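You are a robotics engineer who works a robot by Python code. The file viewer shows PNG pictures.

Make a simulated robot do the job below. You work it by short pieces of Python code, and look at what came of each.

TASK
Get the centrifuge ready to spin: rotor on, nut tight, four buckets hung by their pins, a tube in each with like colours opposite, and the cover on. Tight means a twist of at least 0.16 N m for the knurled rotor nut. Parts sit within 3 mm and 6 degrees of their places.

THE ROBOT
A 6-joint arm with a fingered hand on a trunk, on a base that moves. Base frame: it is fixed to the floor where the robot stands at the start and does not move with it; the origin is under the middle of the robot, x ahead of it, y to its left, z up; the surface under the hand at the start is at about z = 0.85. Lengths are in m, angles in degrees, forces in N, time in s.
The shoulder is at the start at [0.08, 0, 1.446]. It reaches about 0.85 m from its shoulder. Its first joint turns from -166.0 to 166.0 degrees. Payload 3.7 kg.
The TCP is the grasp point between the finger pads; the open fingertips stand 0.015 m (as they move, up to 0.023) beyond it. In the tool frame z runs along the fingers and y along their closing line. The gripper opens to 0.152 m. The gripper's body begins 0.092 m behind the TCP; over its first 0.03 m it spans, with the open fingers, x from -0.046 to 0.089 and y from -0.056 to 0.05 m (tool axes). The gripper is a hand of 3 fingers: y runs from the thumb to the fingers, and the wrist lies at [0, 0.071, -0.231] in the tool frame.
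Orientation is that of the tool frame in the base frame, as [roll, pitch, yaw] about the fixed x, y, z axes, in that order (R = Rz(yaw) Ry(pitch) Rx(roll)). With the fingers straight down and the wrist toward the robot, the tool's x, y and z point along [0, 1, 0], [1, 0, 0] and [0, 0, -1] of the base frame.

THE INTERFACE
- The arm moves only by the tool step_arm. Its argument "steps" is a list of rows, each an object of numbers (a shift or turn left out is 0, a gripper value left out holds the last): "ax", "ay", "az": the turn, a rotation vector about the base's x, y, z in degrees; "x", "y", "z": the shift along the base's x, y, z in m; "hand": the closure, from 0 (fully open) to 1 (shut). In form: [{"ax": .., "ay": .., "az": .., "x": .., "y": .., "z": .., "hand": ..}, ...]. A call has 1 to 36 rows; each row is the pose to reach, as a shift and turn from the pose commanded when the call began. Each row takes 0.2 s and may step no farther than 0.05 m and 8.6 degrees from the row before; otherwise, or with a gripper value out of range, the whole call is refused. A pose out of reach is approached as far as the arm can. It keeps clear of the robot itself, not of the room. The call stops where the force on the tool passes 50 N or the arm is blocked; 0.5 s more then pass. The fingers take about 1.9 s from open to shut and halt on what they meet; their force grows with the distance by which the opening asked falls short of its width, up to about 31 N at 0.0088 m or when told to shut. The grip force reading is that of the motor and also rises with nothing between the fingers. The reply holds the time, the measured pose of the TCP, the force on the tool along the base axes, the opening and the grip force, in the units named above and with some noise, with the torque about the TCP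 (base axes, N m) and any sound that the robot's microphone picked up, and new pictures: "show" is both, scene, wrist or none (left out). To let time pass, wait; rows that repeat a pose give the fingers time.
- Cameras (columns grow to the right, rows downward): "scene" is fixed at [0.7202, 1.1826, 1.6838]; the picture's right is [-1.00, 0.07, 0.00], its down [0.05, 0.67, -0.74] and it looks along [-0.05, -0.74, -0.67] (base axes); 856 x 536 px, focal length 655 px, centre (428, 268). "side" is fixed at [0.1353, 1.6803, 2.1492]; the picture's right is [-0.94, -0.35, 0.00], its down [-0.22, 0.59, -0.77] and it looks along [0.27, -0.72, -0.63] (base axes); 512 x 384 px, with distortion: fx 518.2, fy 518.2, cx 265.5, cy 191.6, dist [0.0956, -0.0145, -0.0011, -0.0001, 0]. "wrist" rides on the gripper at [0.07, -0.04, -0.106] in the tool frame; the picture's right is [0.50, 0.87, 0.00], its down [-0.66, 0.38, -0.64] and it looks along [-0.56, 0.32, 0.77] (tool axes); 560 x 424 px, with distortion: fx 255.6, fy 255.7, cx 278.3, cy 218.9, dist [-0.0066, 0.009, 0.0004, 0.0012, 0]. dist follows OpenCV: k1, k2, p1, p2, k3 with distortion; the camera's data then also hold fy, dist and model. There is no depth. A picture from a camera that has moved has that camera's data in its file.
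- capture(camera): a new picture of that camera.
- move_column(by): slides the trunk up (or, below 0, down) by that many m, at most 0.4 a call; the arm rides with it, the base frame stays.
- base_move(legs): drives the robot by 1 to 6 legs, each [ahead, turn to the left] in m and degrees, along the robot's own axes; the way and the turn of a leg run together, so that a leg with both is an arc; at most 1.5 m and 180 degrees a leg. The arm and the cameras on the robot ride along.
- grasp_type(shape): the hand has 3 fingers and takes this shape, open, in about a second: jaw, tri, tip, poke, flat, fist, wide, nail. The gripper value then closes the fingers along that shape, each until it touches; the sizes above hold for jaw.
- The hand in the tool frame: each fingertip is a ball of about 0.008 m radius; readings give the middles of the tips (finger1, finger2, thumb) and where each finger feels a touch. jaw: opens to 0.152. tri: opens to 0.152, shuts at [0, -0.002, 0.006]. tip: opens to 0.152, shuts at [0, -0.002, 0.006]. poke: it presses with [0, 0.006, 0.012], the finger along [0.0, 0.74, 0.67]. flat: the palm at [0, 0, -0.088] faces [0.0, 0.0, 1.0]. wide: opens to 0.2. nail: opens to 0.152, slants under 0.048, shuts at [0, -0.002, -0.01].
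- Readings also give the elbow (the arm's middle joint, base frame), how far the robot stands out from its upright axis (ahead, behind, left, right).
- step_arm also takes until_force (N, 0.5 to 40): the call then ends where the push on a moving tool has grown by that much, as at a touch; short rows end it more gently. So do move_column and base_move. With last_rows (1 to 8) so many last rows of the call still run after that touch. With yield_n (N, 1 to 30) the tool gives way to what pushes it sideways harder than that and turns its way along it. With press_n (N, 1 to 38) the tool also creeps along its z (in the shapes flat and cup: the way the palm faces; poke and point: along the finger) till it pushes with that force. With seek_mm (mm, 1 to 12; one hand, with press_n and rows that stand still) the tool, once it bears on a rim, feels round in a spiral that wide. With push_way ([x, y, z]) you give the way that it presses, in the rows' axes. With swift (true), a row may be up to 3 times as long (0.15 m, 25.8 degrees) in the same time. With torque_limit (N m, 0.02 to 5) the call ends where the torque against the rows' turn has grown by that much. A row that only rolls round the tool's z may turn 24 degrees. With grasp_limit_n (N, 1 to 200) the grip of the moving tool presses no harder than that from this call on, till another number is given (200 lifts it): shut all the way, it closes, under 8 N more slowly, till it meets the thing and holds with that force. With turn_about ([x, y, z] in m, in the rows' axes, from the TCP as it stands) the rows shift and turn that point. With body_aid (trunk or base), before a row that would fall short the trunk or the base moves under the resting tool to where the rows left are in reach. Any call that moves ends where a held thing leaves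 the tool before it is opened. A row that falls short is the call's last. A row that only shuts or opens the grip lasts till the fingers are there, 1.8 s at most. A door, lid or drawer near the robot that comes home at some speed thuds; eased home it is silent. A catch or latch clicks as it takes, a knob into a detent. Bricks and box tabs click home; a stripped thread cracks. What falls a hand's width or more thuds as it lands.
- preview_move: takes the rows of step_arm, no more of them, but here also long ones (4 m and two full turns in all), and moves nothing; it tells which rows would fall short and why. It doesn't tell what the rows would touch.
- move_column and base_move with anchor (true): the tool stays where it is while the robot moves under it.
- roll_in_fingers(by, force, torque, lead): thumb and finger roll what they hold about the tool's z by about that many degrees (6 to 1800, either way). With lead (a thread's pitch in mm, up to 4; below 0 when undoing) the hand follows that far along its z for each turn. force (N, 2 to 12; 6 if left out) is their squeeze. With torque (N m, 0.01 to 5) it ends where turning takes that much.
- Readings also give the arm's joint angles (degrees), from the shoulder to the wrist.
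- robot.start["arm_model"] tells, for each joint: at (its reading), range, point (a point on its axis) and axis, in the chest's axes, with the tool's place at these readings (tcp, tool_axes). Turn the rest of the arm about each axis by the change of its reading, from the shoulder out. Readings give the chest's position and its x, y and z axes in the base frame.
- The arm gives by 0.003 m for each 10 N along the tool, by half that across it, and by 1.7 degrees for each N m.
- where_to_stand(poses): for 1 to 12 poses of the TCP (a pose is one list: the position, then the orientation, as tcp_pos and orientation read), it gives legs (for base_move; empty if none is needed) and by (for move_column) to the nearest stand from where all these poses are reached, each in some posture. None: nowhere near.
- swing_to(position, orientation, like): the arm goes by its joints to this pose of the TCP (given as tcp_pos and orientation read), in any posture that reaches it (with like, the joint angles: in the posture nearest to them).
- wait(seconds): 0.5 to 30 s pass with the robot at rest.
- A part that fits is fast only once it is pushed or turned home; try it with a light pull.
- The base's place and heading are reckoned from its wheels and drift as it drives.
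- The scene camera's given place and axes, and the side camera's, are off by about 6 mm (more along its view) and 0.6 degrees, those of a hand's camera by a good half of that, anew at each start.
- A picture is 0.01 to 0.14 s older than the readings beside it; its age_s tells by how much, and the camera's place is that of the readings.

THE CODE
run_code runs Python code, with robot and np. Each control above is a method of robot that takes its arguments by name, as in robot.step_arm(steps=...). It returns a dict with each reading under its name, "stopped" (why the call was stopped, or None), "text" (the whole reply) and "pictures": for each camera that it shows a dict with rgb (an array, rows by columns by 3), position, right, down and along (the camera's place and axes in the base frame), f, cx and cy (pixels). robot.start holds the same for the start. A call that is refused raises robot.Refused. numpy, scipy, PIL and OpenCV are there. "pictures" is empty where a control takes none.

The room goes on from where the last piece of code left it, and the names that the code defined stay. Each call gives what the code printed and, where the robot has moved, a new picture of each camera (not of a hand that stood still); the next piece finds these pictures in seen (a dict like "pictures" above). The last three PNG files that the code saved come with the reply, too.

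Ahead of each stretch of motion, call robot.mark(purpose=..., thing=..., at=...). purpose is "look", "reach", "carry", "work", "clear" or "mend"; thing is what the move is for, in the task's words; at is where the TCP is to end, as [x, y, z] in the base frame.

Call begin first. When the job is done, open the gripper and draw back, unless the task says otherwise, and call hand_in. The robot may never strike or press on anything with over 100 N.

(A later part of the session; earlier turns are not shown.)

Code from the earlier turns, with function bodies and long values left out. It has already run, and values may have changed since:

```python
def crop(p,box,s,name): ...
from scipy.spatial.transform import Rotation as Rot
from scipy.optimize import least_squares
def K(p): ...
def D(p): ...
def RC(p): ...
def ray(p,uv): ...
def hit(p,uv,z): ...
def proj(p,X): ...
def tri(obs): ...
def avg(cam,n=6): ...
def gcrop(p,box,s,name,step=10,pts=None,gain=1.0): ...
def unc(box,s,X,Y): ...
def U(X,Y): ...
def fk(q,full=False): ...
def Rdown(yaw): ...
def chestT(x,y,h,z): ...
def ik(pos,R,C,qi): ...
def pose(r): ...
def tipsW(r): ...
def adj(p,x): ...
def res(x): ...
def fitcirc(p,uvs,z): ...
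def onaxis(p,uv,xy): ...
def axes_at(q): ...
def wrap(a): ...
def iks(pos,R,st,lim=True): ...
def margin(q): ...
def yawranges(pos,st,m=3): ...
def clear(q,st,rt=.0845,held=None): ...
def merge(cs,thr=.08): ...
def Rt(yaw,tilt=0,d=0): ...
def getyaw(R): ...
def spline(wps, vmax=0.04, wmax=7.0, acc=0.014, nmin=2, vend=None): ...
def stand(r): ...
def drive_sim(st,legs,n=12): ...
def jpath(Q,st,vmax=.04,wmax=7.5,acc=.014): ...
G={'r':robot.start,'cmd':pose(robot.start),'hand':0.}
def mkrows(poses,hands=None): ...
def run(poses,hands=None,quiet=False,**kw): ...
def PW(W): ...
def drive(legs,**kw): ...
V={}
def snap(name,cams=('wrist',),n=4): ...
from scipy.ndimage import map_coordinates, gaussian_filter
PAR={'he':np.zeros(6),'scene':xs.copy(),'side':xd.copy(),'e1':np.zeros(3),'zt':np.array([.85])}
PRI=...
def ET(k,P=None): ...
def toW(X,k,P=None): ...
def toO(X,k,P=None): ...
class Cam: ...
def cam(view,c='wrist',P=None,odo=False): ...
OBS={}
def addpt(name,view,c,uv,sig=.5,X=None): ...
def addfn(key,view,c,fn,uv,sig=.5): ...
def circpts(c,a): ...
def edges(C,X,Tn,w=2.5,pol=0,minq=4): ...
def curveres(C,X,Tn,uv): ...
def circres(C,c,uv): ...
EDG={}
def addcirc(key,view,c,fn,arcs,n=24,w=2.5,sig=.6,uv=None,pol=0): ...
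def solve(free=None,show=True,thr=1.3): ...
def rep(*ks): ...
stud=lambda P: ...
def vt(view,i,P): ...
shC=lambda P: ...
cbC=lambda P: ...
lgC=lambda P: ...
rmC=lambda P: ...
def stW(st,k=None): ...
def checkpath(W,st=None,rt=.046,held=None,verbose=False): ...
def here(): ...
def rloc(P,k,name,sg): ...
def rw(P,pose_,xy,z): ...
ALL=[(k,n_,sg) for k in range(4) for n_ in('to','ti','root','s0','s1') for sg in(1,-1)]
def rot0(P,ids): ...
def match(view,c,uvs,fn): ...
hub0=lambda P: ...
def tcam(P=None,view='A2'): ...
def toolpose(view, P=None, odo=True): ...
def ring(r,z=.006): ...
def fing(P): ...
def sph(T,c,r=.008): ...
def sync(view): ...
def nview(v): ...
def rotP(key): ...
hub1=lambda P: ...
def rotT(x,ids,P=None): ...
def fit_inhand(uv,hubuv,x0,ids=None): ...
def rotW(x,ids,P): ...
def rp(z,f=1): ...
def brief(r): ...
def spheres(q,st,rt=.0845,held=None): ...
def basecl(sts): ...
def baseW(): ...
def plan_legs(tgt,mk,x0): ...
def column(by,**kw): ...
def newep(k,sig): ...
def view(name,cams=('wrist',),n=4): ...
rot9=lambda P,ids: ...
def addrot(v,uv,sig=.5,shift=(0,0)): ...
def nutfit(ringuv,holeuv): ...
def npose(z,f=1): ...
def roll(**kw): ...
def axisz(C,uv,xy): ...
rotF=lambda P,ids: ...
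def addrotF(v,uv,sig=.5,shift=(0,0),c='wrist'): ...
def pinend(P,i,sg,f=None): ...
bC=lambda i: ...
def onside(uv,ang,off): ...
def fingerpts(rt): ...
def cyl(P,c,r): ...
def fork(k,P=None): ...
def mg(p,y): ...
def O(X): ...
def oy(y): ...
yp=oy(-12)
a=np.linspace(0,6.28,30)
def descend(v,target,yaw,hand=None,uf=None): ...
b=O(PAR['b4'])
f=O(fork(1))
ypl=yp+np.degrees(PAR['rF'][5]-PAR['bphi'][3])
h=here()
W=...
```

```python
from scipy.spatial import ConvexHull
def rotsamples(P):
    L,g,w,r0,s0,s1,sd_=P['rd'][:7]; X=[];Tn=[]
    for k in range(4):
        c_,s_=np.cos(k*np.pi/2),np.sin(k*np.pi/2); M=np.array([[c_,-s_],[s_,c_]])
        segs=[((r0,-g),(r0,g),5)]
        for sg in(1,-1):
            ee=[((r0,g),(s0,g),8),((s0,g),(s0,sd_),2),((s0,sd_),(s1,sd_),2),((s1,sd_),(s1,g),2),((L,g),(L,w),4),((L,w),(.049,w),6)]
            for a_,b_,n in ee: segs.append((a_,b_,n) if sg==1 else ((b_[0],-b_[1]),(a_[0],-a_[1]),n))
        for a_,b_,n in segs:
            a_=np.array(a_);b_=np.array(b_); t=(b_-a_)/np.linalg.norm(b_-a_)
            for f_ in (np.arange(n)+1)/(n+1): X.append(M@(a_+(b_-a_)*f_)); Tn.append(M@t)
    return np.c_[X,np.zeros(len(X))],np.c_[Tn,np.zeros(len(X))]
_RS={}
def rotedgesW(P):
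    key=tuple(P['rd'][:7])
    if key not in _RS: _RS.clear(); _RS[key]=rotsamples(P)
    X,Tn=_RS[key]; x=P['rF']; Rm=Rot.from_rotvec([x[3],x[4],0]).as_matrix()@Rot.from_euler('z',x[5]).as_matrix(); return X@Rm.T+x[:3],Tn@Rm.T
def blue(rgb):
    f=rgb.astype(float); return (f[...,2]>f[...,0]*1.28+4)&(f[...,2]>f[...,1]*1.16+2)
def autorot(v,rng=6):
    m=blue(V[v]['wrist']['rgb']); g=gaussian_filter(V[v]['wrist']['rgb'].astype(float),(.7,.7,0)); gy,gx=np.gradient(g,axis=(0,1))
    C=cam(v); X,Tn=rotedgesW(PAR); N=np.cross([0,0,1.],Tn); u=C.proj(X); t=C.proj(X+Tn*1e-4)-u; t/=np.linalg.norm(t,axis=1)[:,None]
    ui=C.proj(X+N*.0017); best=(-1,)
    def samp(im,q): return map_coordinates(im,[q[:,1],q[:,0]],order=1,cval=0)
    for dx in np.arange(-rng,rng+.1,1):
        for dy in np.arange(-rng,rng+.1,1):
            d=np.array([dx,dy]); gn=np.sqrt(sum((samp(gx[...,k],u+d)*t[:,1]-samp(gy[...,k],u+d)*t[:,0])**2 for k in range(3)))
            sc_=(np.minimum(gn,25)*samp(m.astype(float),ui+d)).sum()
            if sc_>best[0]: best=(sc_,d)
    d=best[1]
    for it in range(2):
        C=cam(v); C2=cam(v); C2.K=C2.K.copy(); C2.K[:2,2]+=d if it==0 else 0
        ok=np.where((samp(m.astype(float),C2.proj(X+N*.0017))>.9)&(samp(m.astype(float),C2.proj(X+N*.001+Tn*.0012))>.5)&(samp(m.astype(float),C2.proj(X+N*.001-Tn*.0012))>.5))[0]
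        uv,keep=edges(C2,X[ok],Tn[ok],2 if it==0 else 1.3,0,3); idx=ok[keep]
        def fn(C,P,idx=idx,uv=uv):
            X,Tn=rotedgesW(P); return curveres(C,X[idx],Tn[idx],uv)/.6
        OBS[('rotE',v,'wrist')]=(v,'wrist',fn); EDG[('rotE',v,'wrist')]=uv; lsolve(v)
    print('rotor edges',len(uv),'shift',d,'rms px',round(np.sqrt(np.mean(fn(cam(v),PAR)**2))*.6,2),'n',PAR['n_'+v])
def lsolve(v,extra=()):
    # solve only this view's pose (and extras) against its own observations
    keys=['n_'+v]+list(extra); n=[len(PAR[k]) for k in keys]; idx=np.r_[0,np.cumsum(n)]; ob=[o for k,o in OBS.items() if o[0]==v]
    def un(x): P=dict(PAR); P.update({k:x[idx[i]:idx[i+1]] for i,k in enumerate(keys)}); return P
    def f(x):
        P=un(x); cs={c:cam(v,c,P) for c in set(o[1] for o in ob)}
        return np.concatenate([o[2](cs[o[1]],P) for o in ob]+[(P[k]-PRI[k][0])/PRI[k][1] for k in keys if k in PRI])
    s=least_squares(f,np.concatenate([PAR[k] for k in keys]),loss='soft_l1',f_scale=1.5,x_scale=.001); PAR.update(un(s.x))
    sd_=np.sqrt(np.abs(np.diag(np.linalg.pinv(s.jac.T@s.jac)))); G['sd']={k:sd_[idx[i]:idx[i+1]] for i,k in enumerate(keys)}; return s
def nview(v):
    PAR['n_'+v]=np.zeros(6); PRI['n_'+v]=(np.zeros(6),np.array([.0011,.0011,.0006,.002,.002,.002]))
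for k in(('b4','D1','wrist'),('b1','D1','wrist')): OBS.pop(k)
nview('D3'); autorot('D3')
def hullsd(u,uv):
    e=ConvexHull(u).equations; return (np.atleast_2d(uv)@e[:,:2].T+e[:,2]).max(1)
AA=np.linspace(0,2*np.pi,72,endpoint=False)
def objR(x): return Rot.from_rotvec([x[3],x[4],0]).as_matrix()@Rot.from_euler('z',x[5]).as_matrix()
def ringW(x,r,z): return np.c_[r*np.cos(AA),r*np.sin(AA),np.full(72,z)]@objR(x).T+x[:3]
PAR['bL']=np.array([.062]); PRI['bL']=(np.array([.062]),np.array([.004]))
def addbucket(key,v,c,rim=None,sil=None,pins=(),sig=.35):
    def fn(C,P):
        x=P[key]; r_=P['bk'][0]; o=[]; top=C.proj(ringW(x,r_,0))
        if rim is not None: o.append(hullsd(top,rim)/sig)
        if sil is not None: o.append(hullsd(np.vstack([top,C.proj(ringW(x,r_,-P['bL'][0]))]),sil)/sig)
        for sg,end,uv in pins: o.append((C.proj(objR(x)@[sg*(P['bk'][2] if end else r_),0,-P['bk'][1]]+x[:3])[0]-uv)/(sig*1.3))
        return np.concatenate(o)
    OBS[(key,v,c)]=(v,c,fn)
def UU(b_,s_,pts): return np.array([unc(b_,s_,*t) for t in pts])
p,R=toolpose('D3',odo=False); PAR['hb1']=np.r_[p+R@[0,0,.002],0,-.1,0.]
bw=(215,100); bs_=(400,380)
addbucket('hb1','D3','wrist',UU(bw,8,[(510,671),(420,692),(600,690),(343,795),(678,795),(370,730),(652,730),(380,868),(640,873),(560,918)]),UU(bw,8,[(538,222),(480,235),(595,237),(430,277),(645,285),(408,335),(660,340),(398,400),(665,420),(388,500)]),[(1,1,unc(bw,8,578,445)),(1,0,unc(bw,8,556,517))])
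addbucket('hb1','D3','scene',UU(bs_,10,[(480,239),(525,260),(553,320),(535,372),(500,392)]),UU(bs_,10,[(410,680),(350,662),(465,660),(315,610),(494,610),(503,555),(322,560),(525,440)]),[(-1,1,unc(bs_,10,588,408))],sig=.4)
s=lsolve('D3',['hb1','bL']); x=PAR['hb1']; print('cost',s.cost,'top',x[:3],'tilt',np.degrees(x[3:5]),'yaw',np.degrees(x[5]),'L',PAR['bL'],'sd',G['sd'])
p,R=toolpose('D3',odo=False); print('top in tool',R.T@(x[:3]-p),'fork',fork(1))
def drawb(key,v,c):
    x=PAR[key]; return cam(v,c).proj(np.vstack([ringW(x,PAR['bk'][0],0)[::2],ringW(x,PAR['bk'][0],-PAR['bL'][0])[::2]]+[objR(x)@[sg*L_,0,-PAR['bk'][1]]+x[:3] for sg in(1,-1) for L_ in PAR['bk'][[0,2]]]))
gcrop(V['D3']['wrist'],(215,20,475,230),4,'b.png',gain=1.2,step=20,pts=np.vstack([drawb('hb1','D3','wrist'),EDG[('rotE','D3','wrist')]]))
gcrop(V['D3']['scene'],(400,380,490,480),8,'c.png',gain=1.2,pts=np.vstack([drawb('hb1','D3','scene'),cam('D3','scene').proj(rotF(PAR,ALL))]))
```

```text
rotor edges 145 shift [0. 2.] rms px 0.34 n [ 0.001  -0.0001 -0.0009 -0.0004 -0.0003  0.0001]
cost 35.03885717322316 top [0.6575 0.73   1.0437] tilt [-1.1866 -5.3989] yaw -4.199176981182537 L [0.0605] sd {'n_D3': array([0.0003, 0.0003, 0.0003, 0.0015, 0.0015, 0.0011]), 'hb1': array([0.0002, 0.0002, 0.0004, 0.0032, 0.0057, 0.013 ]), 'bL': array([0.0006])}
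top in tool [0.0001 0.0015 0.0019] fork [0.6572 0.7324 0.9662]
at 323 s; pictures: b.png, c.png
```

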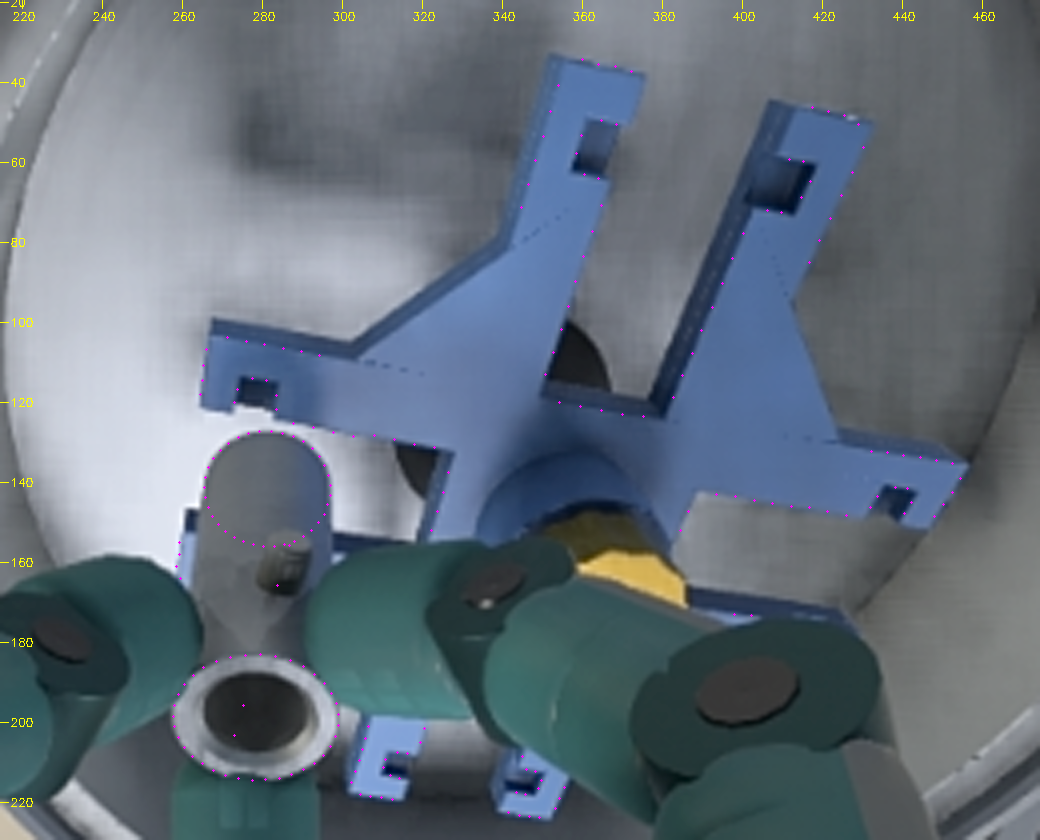

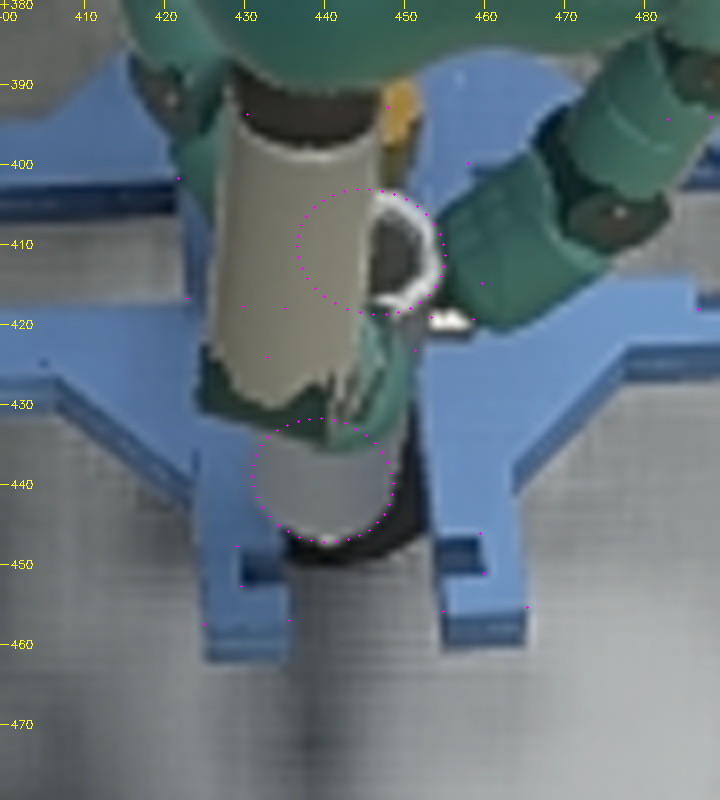

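```python
def place_rows(v,x,tgt,yawW,zend,step=.004,lead=(.3,.7,1.),dz0=.002):
    # x: held thing's pose in the world fit; tgt: xy in world; returns hand poses in odometry frame
    sync(v); p,R=G['cmd']; Re,_=ET(G['ep']); c0=O(x[:3]); t=O([tgt[0],tgt[1],0])[:2]
    Rn=objR(x); Rd=Rot.from_euler('z',yawW if yawW is not None else x[5]).as_matrix(); dr=Re.T@Rot.from_matrix(Rd@Rn.T).as_rotvec()
    def rp(z,f=1):
        d=Rot.from_rotvec(dr*f).as_matrix(); return (np.r_[c0[:2]+(t-c0[:2])*f,z]+d@(p-c0),d@R)
    ps=[rp(c0[2]-dz0*(i+1),f) for i,f in enumerate(lead)]; z0=c0[2]-dz0*len(lead); n=int(np.ceil((z0-zend)/step))
    return ps+[rp(z) for z in np.linspace(z0,zend,n+1)[1:]],rp
OBS.pop(('hb1','D3','scene')); addbucket('hb1','D3','scene',UU(bs_,10,[(480,239),(525,260),(553,320),(535,372),(500,392)]),UU(bs_,10,[(410,680),(350,662),(465,660),(315,610),(494,610),(503,555),(322,560),(525,440)]),sig=.4)
lsolve('D3',['hb1','bL']); x=PAR['hb1']; print(x[:3],np.degrees(x[3:]),PAR['bL'])
ps,rp=place_rows('D3',x,fork(1),PAR['rF'][5],.9765); print('seat TCP',rp(.9794)[0])
r=run(ps,until_force=2); view('D4',('wrist','scene'),6)
gcrop(V['D4']['wrist'],(215,100,345,230),8,'b.png',step=10,gain=1.3)
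gcrop(V['D4']['scene'],(400,400,490,490),10,'c.png',gain=1.2)
```

```text
[0.6575 0.73   1.0438] [-1.1803 -5.3355 -3.9065] [0.0606]
seat TCP [0.6579 0.7467 0.9812]
t 327.5 stop: stopped in row 19: the force on the tool changed by as much as was ask | p [0.6587, 0.747, 0.9816] o [179.4, 5.2, -18.1] F [-0.8, 0.1, 0.1] Fm None T [0.0, -0.01, -0.03] w 0.0192 gf 8.7 q [-89.7, 36.1, 0.0, 59.4, 30.6, -69.6, 135.6] cz 1.4772
     touch: [[0.0109, 0.0061, 0.0061], [-0.0102, 0.0044, 0.0066], [0.0, -0.0093, 0.0061]]
at 327 s; pictures: scene, wrist, side, b.png, c.png
```

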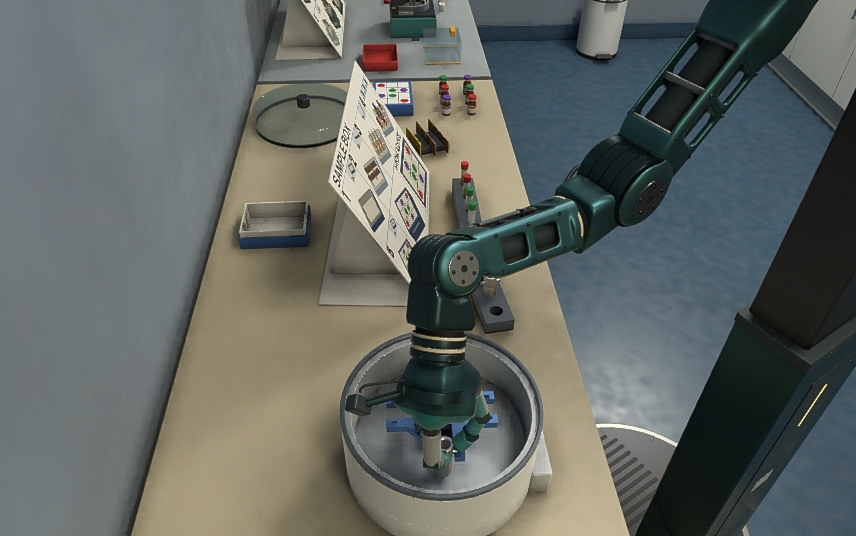

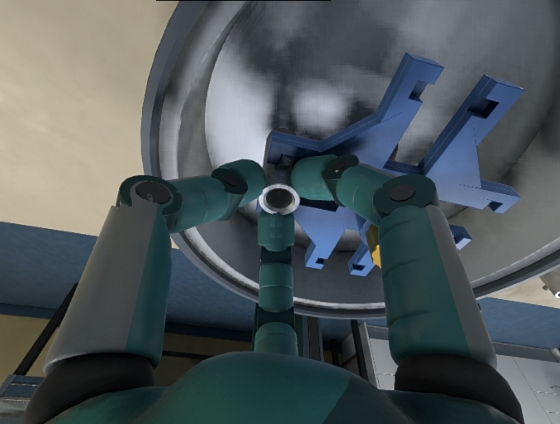

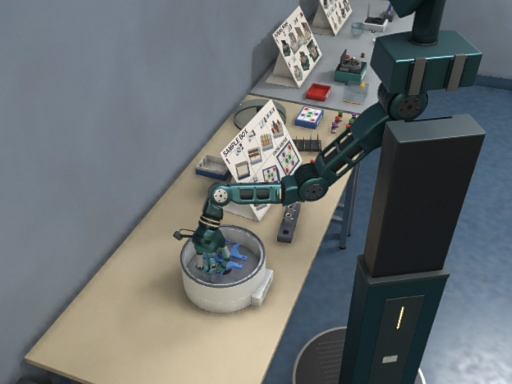

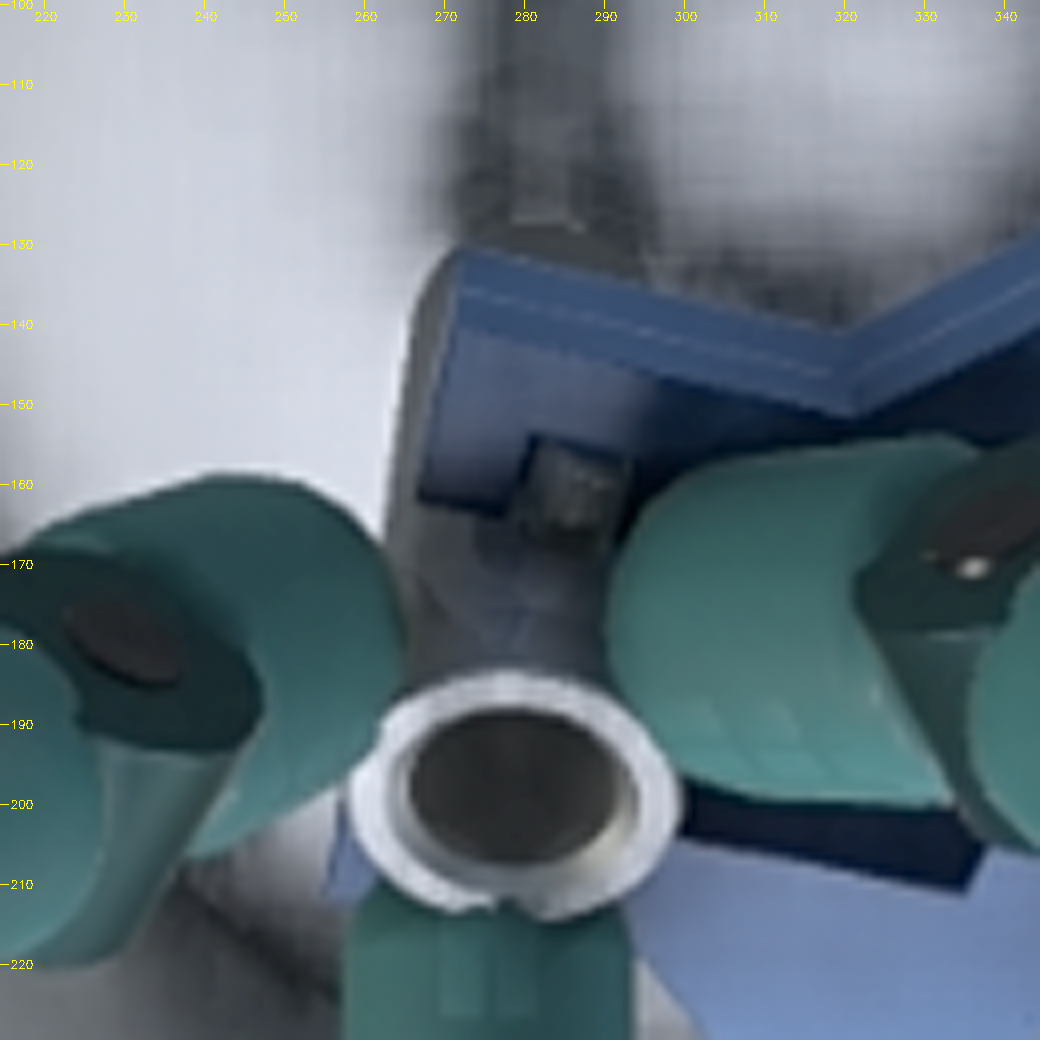

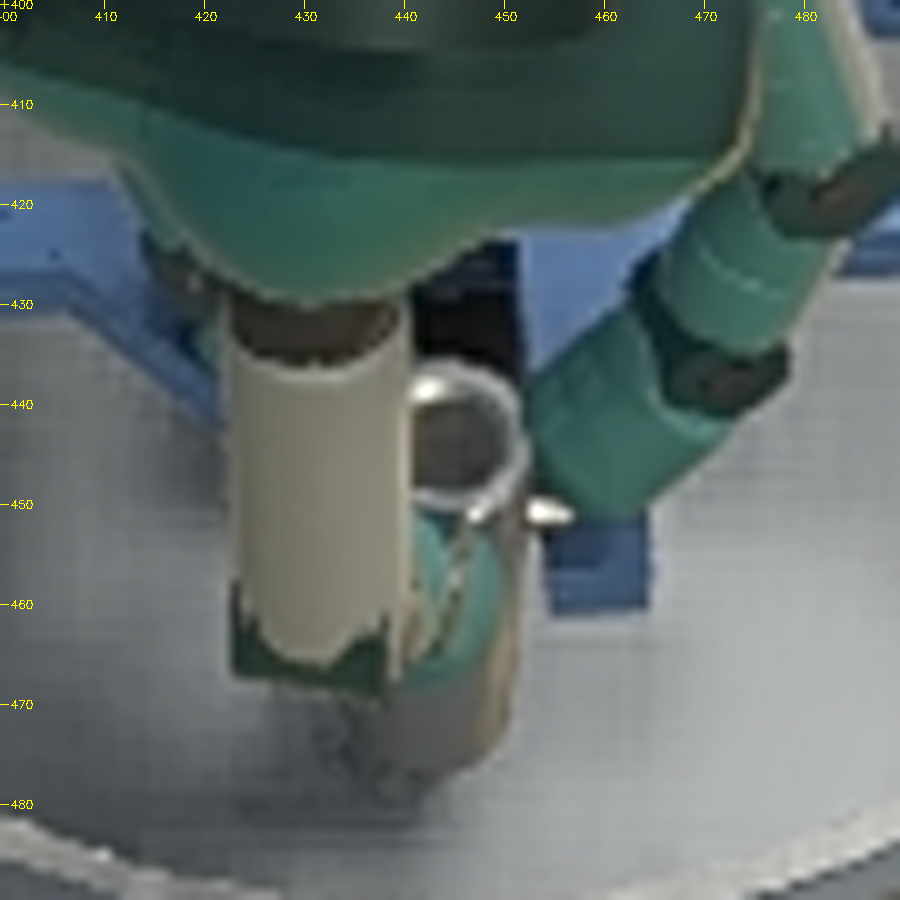

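```python
def blendR(R0,W,n):
    # poses along W, fading the hand's present tilt out over the first n rows
    y0=getyaw(R0); dr=Rot.from_matrix(R0@Rdown(y0).T).as_rotvec()
    return [(w[:3],Rot.from_rotvec(dr*max(0,min(1,1-(i-1)/n))).as_matrix()@Rt(*w[3:])) for i,w in enumerate(W)]
def release_and_go(open_to,wps,thing,nxt,hand_end=None,up=1.03,at=None):
    p,R=G['cmd']; h=here()
    robot.mark(purpose='clear',thing=thing,at=[float(h[0]),float(h[1]),up])
    run([(p+[0,0,.0005],R)],[open_to],quiet=True); h=here()
    W=spline([h,(h[0],h[1],h[2]+.02,h[3])]+wps,vmax=.04,acc=.01,vend=.007); checkpath(W,rt=.025)
    robot.mark(purpose='reach',thing=nxt,at=[float(v) for v in (at if at is not None else wps[-1][:3])])
    hs=[open_to]*(len(W)-4)+[hand_end or open_to]*4
    return run(blendR(R,W,5),hs)
b=O(PAR['b1']); yp=oy(-40)
r=release_and_go(.795,[(.64,.70,1.04,-21),(.585,.52,1.03,-30),(.56,.34,.985,yp),(b[0],b[1],b[2]+.033,yp)],'bucket','bucket',.78,at=b)
view('D5',('wrist','scene'),6)
gcrop(V['D5']['wrist'],(200,90,400,250),5,'b.png',step=10,gain=1.2,pts=cam('D5').proj(circpts(bC(1)(PAR),a)))
gcrop(V['D5']['scene'],(375,355,510,490),7,'c.png',gain=1.2,pts=cam('D5','scene').proj(circpts([*fork(1)[:2],.9794,.011],a)))
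```

```text
18 rows; qmin [ -91.    4.    0.   67.   25. -101.  103.] qmax [-24.  33.   0. 117.  40. -69. 144.] maxstep 10.0
{'bowl': (0.019, 'tip'), 'stud': (0.025, 'tip'), 'tubes': (0.028, 'tip')}
t 333.2 stop: - | p [0.5547, 0.2856, 0.9495] o [179.9, 0.1, -39.2] F [-0.2, -0.2, -0.1] Fm None T [-0.04, 0.0, 0.05] w 0.033 gf 0.1 q [-24.5, 8.2, 0.0, 97.3, 40.4, -99.4, 103.1] cz 1.4783
at 333 s; pictures: scene, wrist, side, b.png, c.png
```

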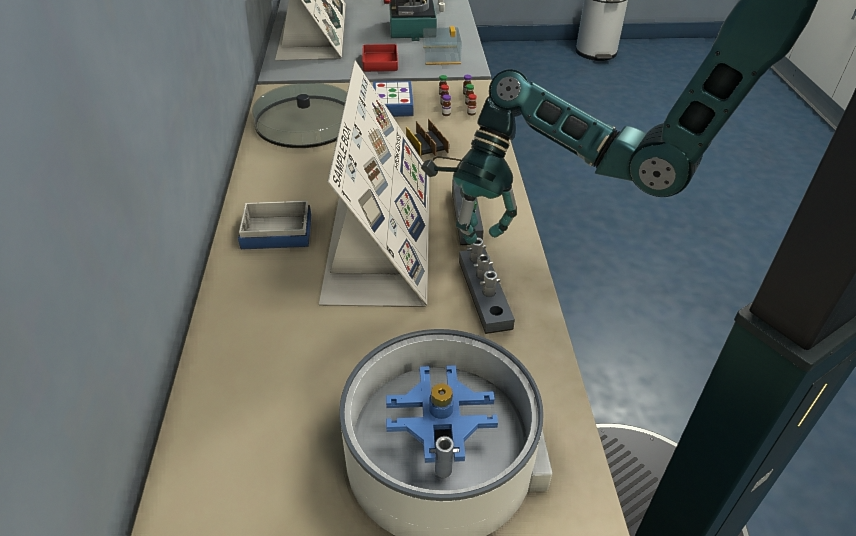

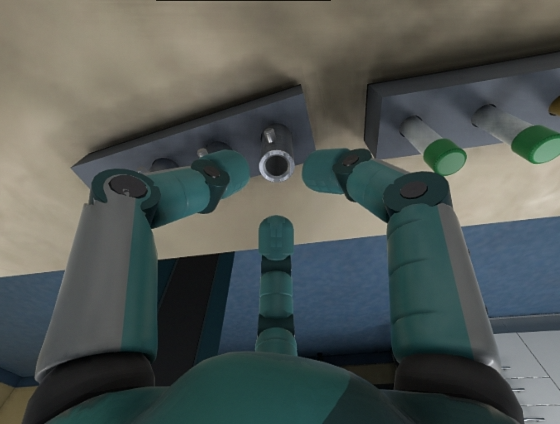

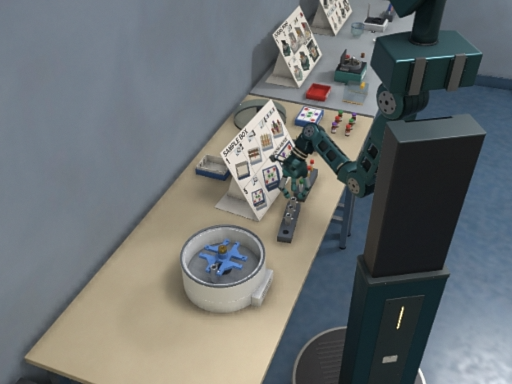

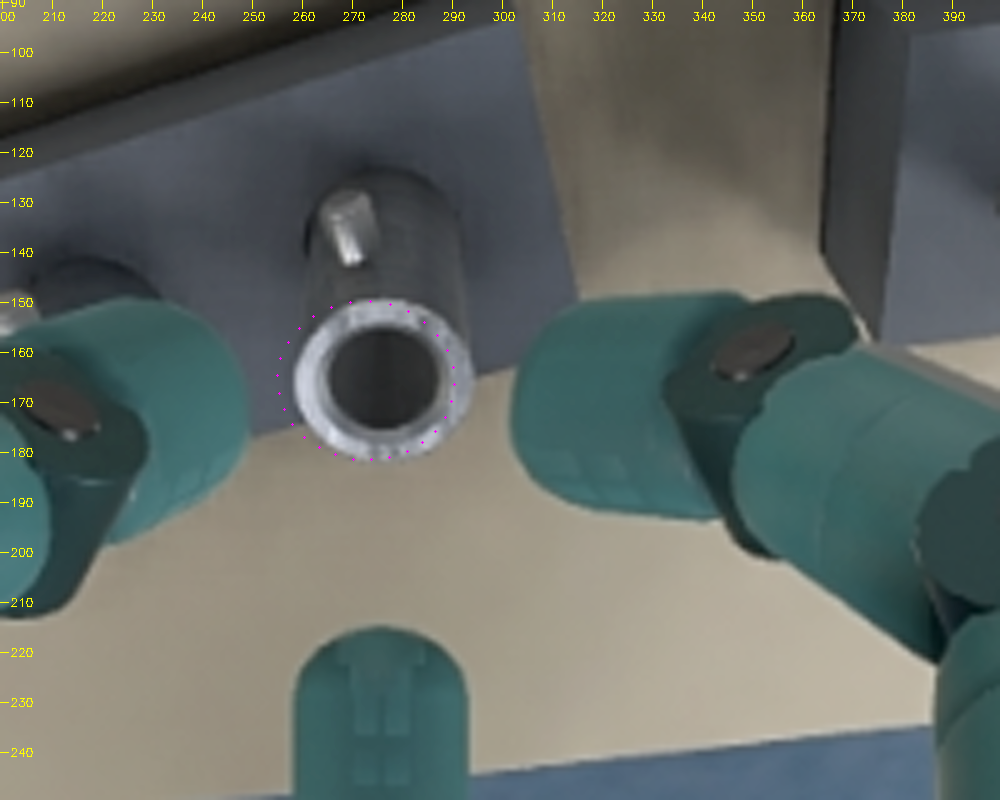

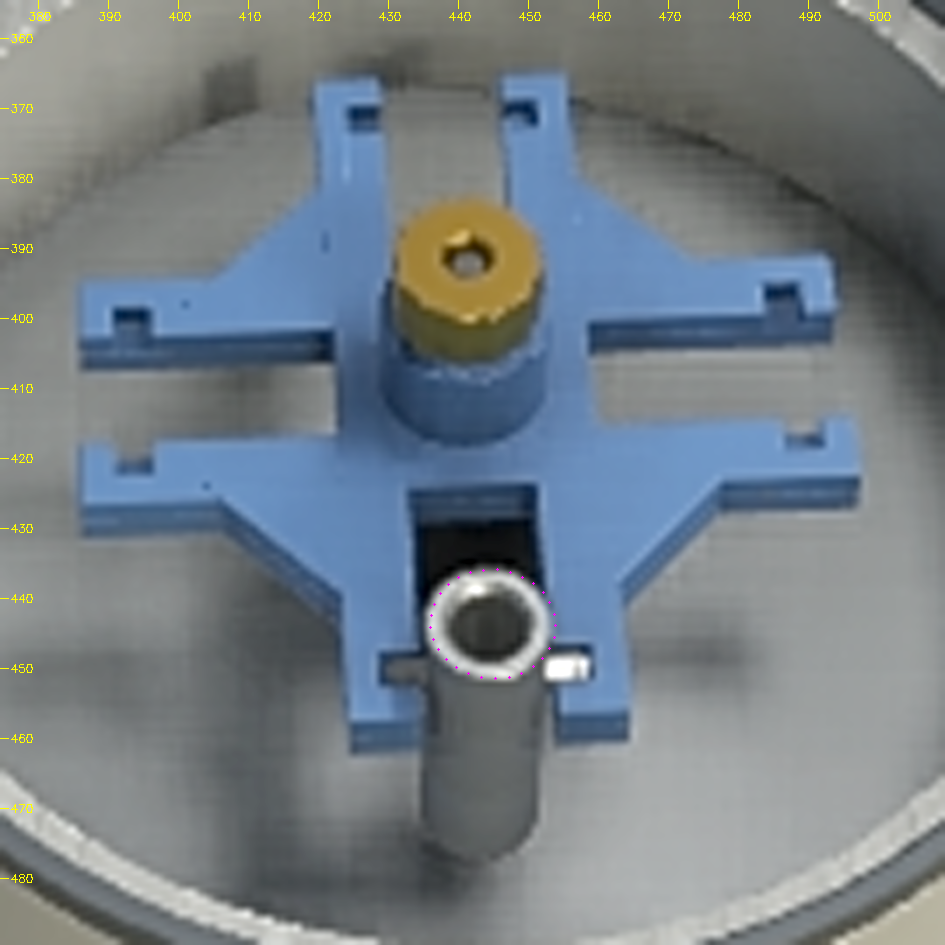

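```python
def findcirc(v,c0,r_,rng=8,zs=.0007,arcs=(0,350),n=36,C=None,w=1.8):
    C=C or cam(v); a_=np.radians(np.linspace(*arcs,n)); Tn=np.c_[-np.sin(a_),np.cos(a_),0*a_]
    g=gaussian_filter(C.rgb.astype(float),(.7,.7,0)); gy,gx=np.gradient(g,axis=(0,1))
    X=circpts([*c0,r_],a_); u=C.proj(X); t=C.proj(X+Tn*1e-4)-u; t/=np.linalg.norm(t,axis=1)[:,None]; best=(-1,)
    for dx in np.arange(-rng,rng+.1,.5):
        for dy in np.arange(-rng,rng+.1,.5):
            q=u+[dx,dy]; S=lambda im:map_coordinates(im,[q[:,1],q[:,0]],order=1)
            sc_=np.minimum(np.sqrt(sum((S(gx[...,k])*t[:,1]-S(gy[...,k])*t[:,0])**2 for k in range(3))),25).sum()
            if sc_>best[0]: best=(sc_,np.array([dx,dy]))
    c=C.hit(C.proj(np.array(c0))+best[1],c0[2])[0]
    for it in range(2):
        uv,_=edges(C,circpts([*c,r_],a_),Tn,w if it==0 else 1.2,0,3)
        s=least_squares(lambda x:np.r_[circres(C,[*x,r_],uv)/.35,(x[2]-c0[2])/zs],c,loss='soft_l1',x_scale=.001); c=s.x
    EDG['last']=uv; print('circle',c,'moved',c-np.array(c0),'n',len(uv),'rms',round(np.sqrt(np.mean(s.fun[:-1]**2))*.35,2)); return c
def pinyaw(v,c,endpx,basepx,sg=1,a0=.16):
    C=cam(v); f=lambda a_:np.r_[tuple(C.proj(c+[sg*L_*np.cos(a_[0]),sg*L_*np.sin(a_[0]),-PAR['bk'][1]])[0]-q for L_,q in((PAR['bk'][2],endpx),(PAR['bk'][0],basepx)))]
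    s=least_squares(f,[a0]); print('pin yaw',np.degrees(s.x[0]),s.fun); return s.x[0]
c=findcirc('D5',PAR['b1'],PAR['bk'][0]); ph=pinyaw('D5',c,unc((200,90),5,345,203),unc((200,90),5,356,248))
r=descend('D5',O(c)+[0,0,.0028],yp); view('D6')
cT=findcirc('D6',[0,0,.0028],PAR['bk'][0],C=tcam(view='D6'),zs=.0005,rng=4)
gcrop(V['D6']['wrist'],(210,120,350,250),7,'b.png',step=10,gain=1.2,pts=EDG['last'])
```

```text
circle [0.5528 0.2714 0.9177] moved [-0.     -0.0022  0.0004] n 36 rms 0.3
pin yaw 7.561513420121876 [-0.3718 -0.2036  0.5504  0.1691]
t 334.7 stop: - | p [0.5568, 0.2845, 0.9203] o [179.9, 0.1, -39.7] F [0.7, -0.3, -0.7] Fm None T [0.02, -0.01, 0.02] w 0.033 gf 0.0 q [-24.7, 8.0, 0.0, 91.0, 39.8, -94.0, 99.3] cz 1.4783
circle [-0.0002  0.0005  0.0032] moved [-0.0002  0.0005  0.0004] n 32 rms 0.39
at 335 s; pictures: scene, wrist, side, b.png
```

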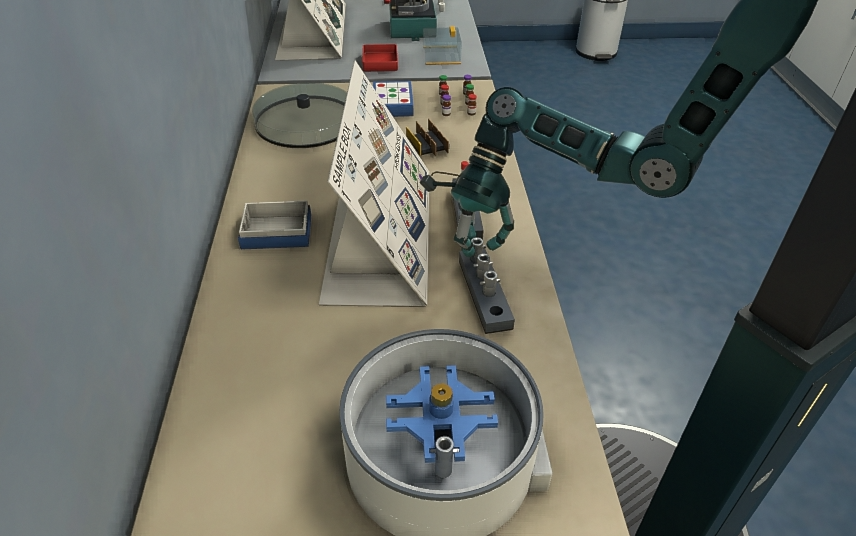

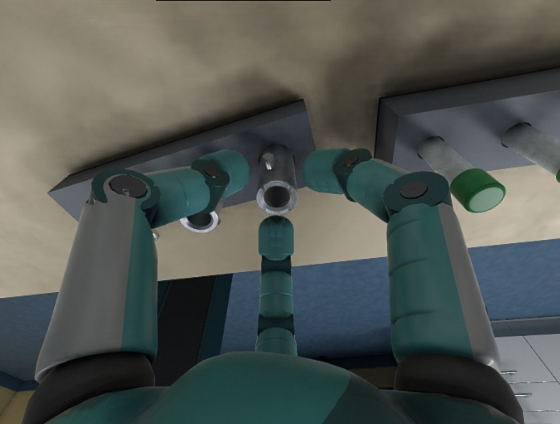

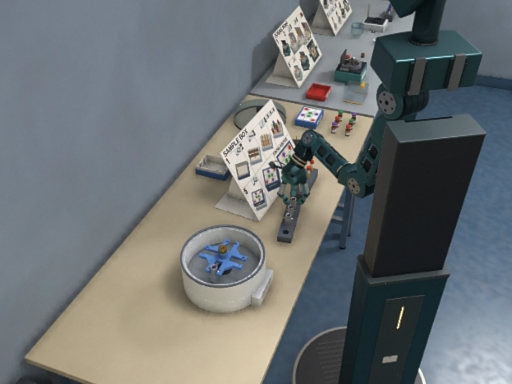

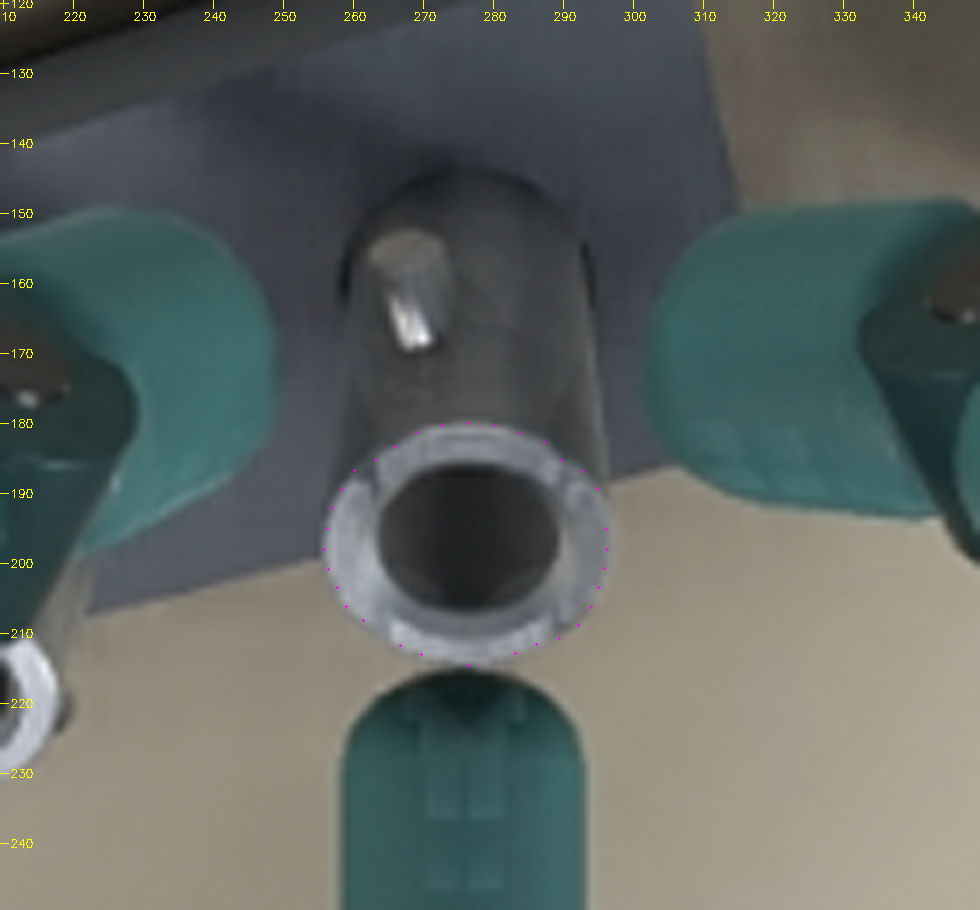

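```python
def grip(limit,dT=None):
    p,R=G['cmd']
    if dT is None: return run([(p,R)],[1.0],grasp_limit_n=limit)
    q=p+R@np.array(dT); return run([(q,R),(q,R)],[G['hand'],1.0],grasp_limit_n=limit)
r=grip(10); view('D7')
gcrop(V['D7']['wrist'],(210,120,350,250),6,'a.png',step=10,gain=1.2)
if len(r.get('touch',[]))==3 and .015<r['gripper_width']<.023:
    f=O(fork(3)); ypl=yp+np.degrees(PAR['rF'][5]-ph); h=here()
    W=spline([h,(h[0],h[1],h[2]+.018,yp),(h[0],h[1],h[2]+.04,yp),(.575,.31,1.005,yp-3),(.62,.46,1.055,ypl+2),(f[0],f[1],1.043,ypl)],vmax=.04,acc=.008,vend=.007)
    checkpath(W,rt=.018,held=(.011,.064,.04))
    robot.mark(purpose='carry',thing='bucket',at=[float(f[0]),float(f[1]),.982])
    r=run(PW(W)); view('D8',('wrist','scene'),6); autorot('D8')
    gcrop(V['D8']['wrist'],(215,100,345,230),8,'b.png',step=10,gain=1.3)
    gcrop(V['D8']['scene'],(400,300,490,400),10,'c.png',gain=1.2)
```

```text
t 336.2 stop: - | p [0.5566, 0.2844, 0.9203] o [179.8, 0.1, -39.7] F [-0.7, 0.1, 0.0] Fm [-0.4, -0.16, 0.42] T [-0.01, 0.03, 0.0] w 0.018 gf 10.3 q [-24.7, 8.0, 0.0, 91.0, 39.8, -94.1, 99.4] cz 1.4782
     touch: [[0.0091, 0.0053, 0.0057], [-0.01, 0.0058, 0.0074], [0.0001, -0.011, 0.0059]]
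16 rows; qmin [ -81.    8.    0.   92.   14. -103.   99.] qmax [-24.  21.   0. 115.  41. -82. 162.] maxstep 8.0
{'table': (0.01, 'held'), 'bowl': (0.011, 'held'), 'stud': (0.045, 'held'), 'tubes': (0.018, 'tip'), 'rack': (-0.002, 'held')}
t 339.9 stop: - | p [0.6582, 0.6221, 1.043] o [179.7, 0.1, -47.7] F [-0.2, -0.8, 0.3] Fm None T [0.0, 0.01, 0.0] w 0.0182 gf 10.1 q [-81.0, 22.0, 0.0, 97.8, 13.4, -82.2, 161.8] cz 1.4785
     touch: [[0.0095, 0.0059, 0.0063], [-0.0093, 0.0051, 0.006], [-0.0002, -0.0116, 0.0059]]
rotor edges 135 shift [2. 1.] rms px 0.31 n [ 0.0015  0.0007 -0.0005 -0.0009 -0.0042  0.0123]
at 340 s; pictures: scene, wrist, side, a.png, b.png, c.png
```

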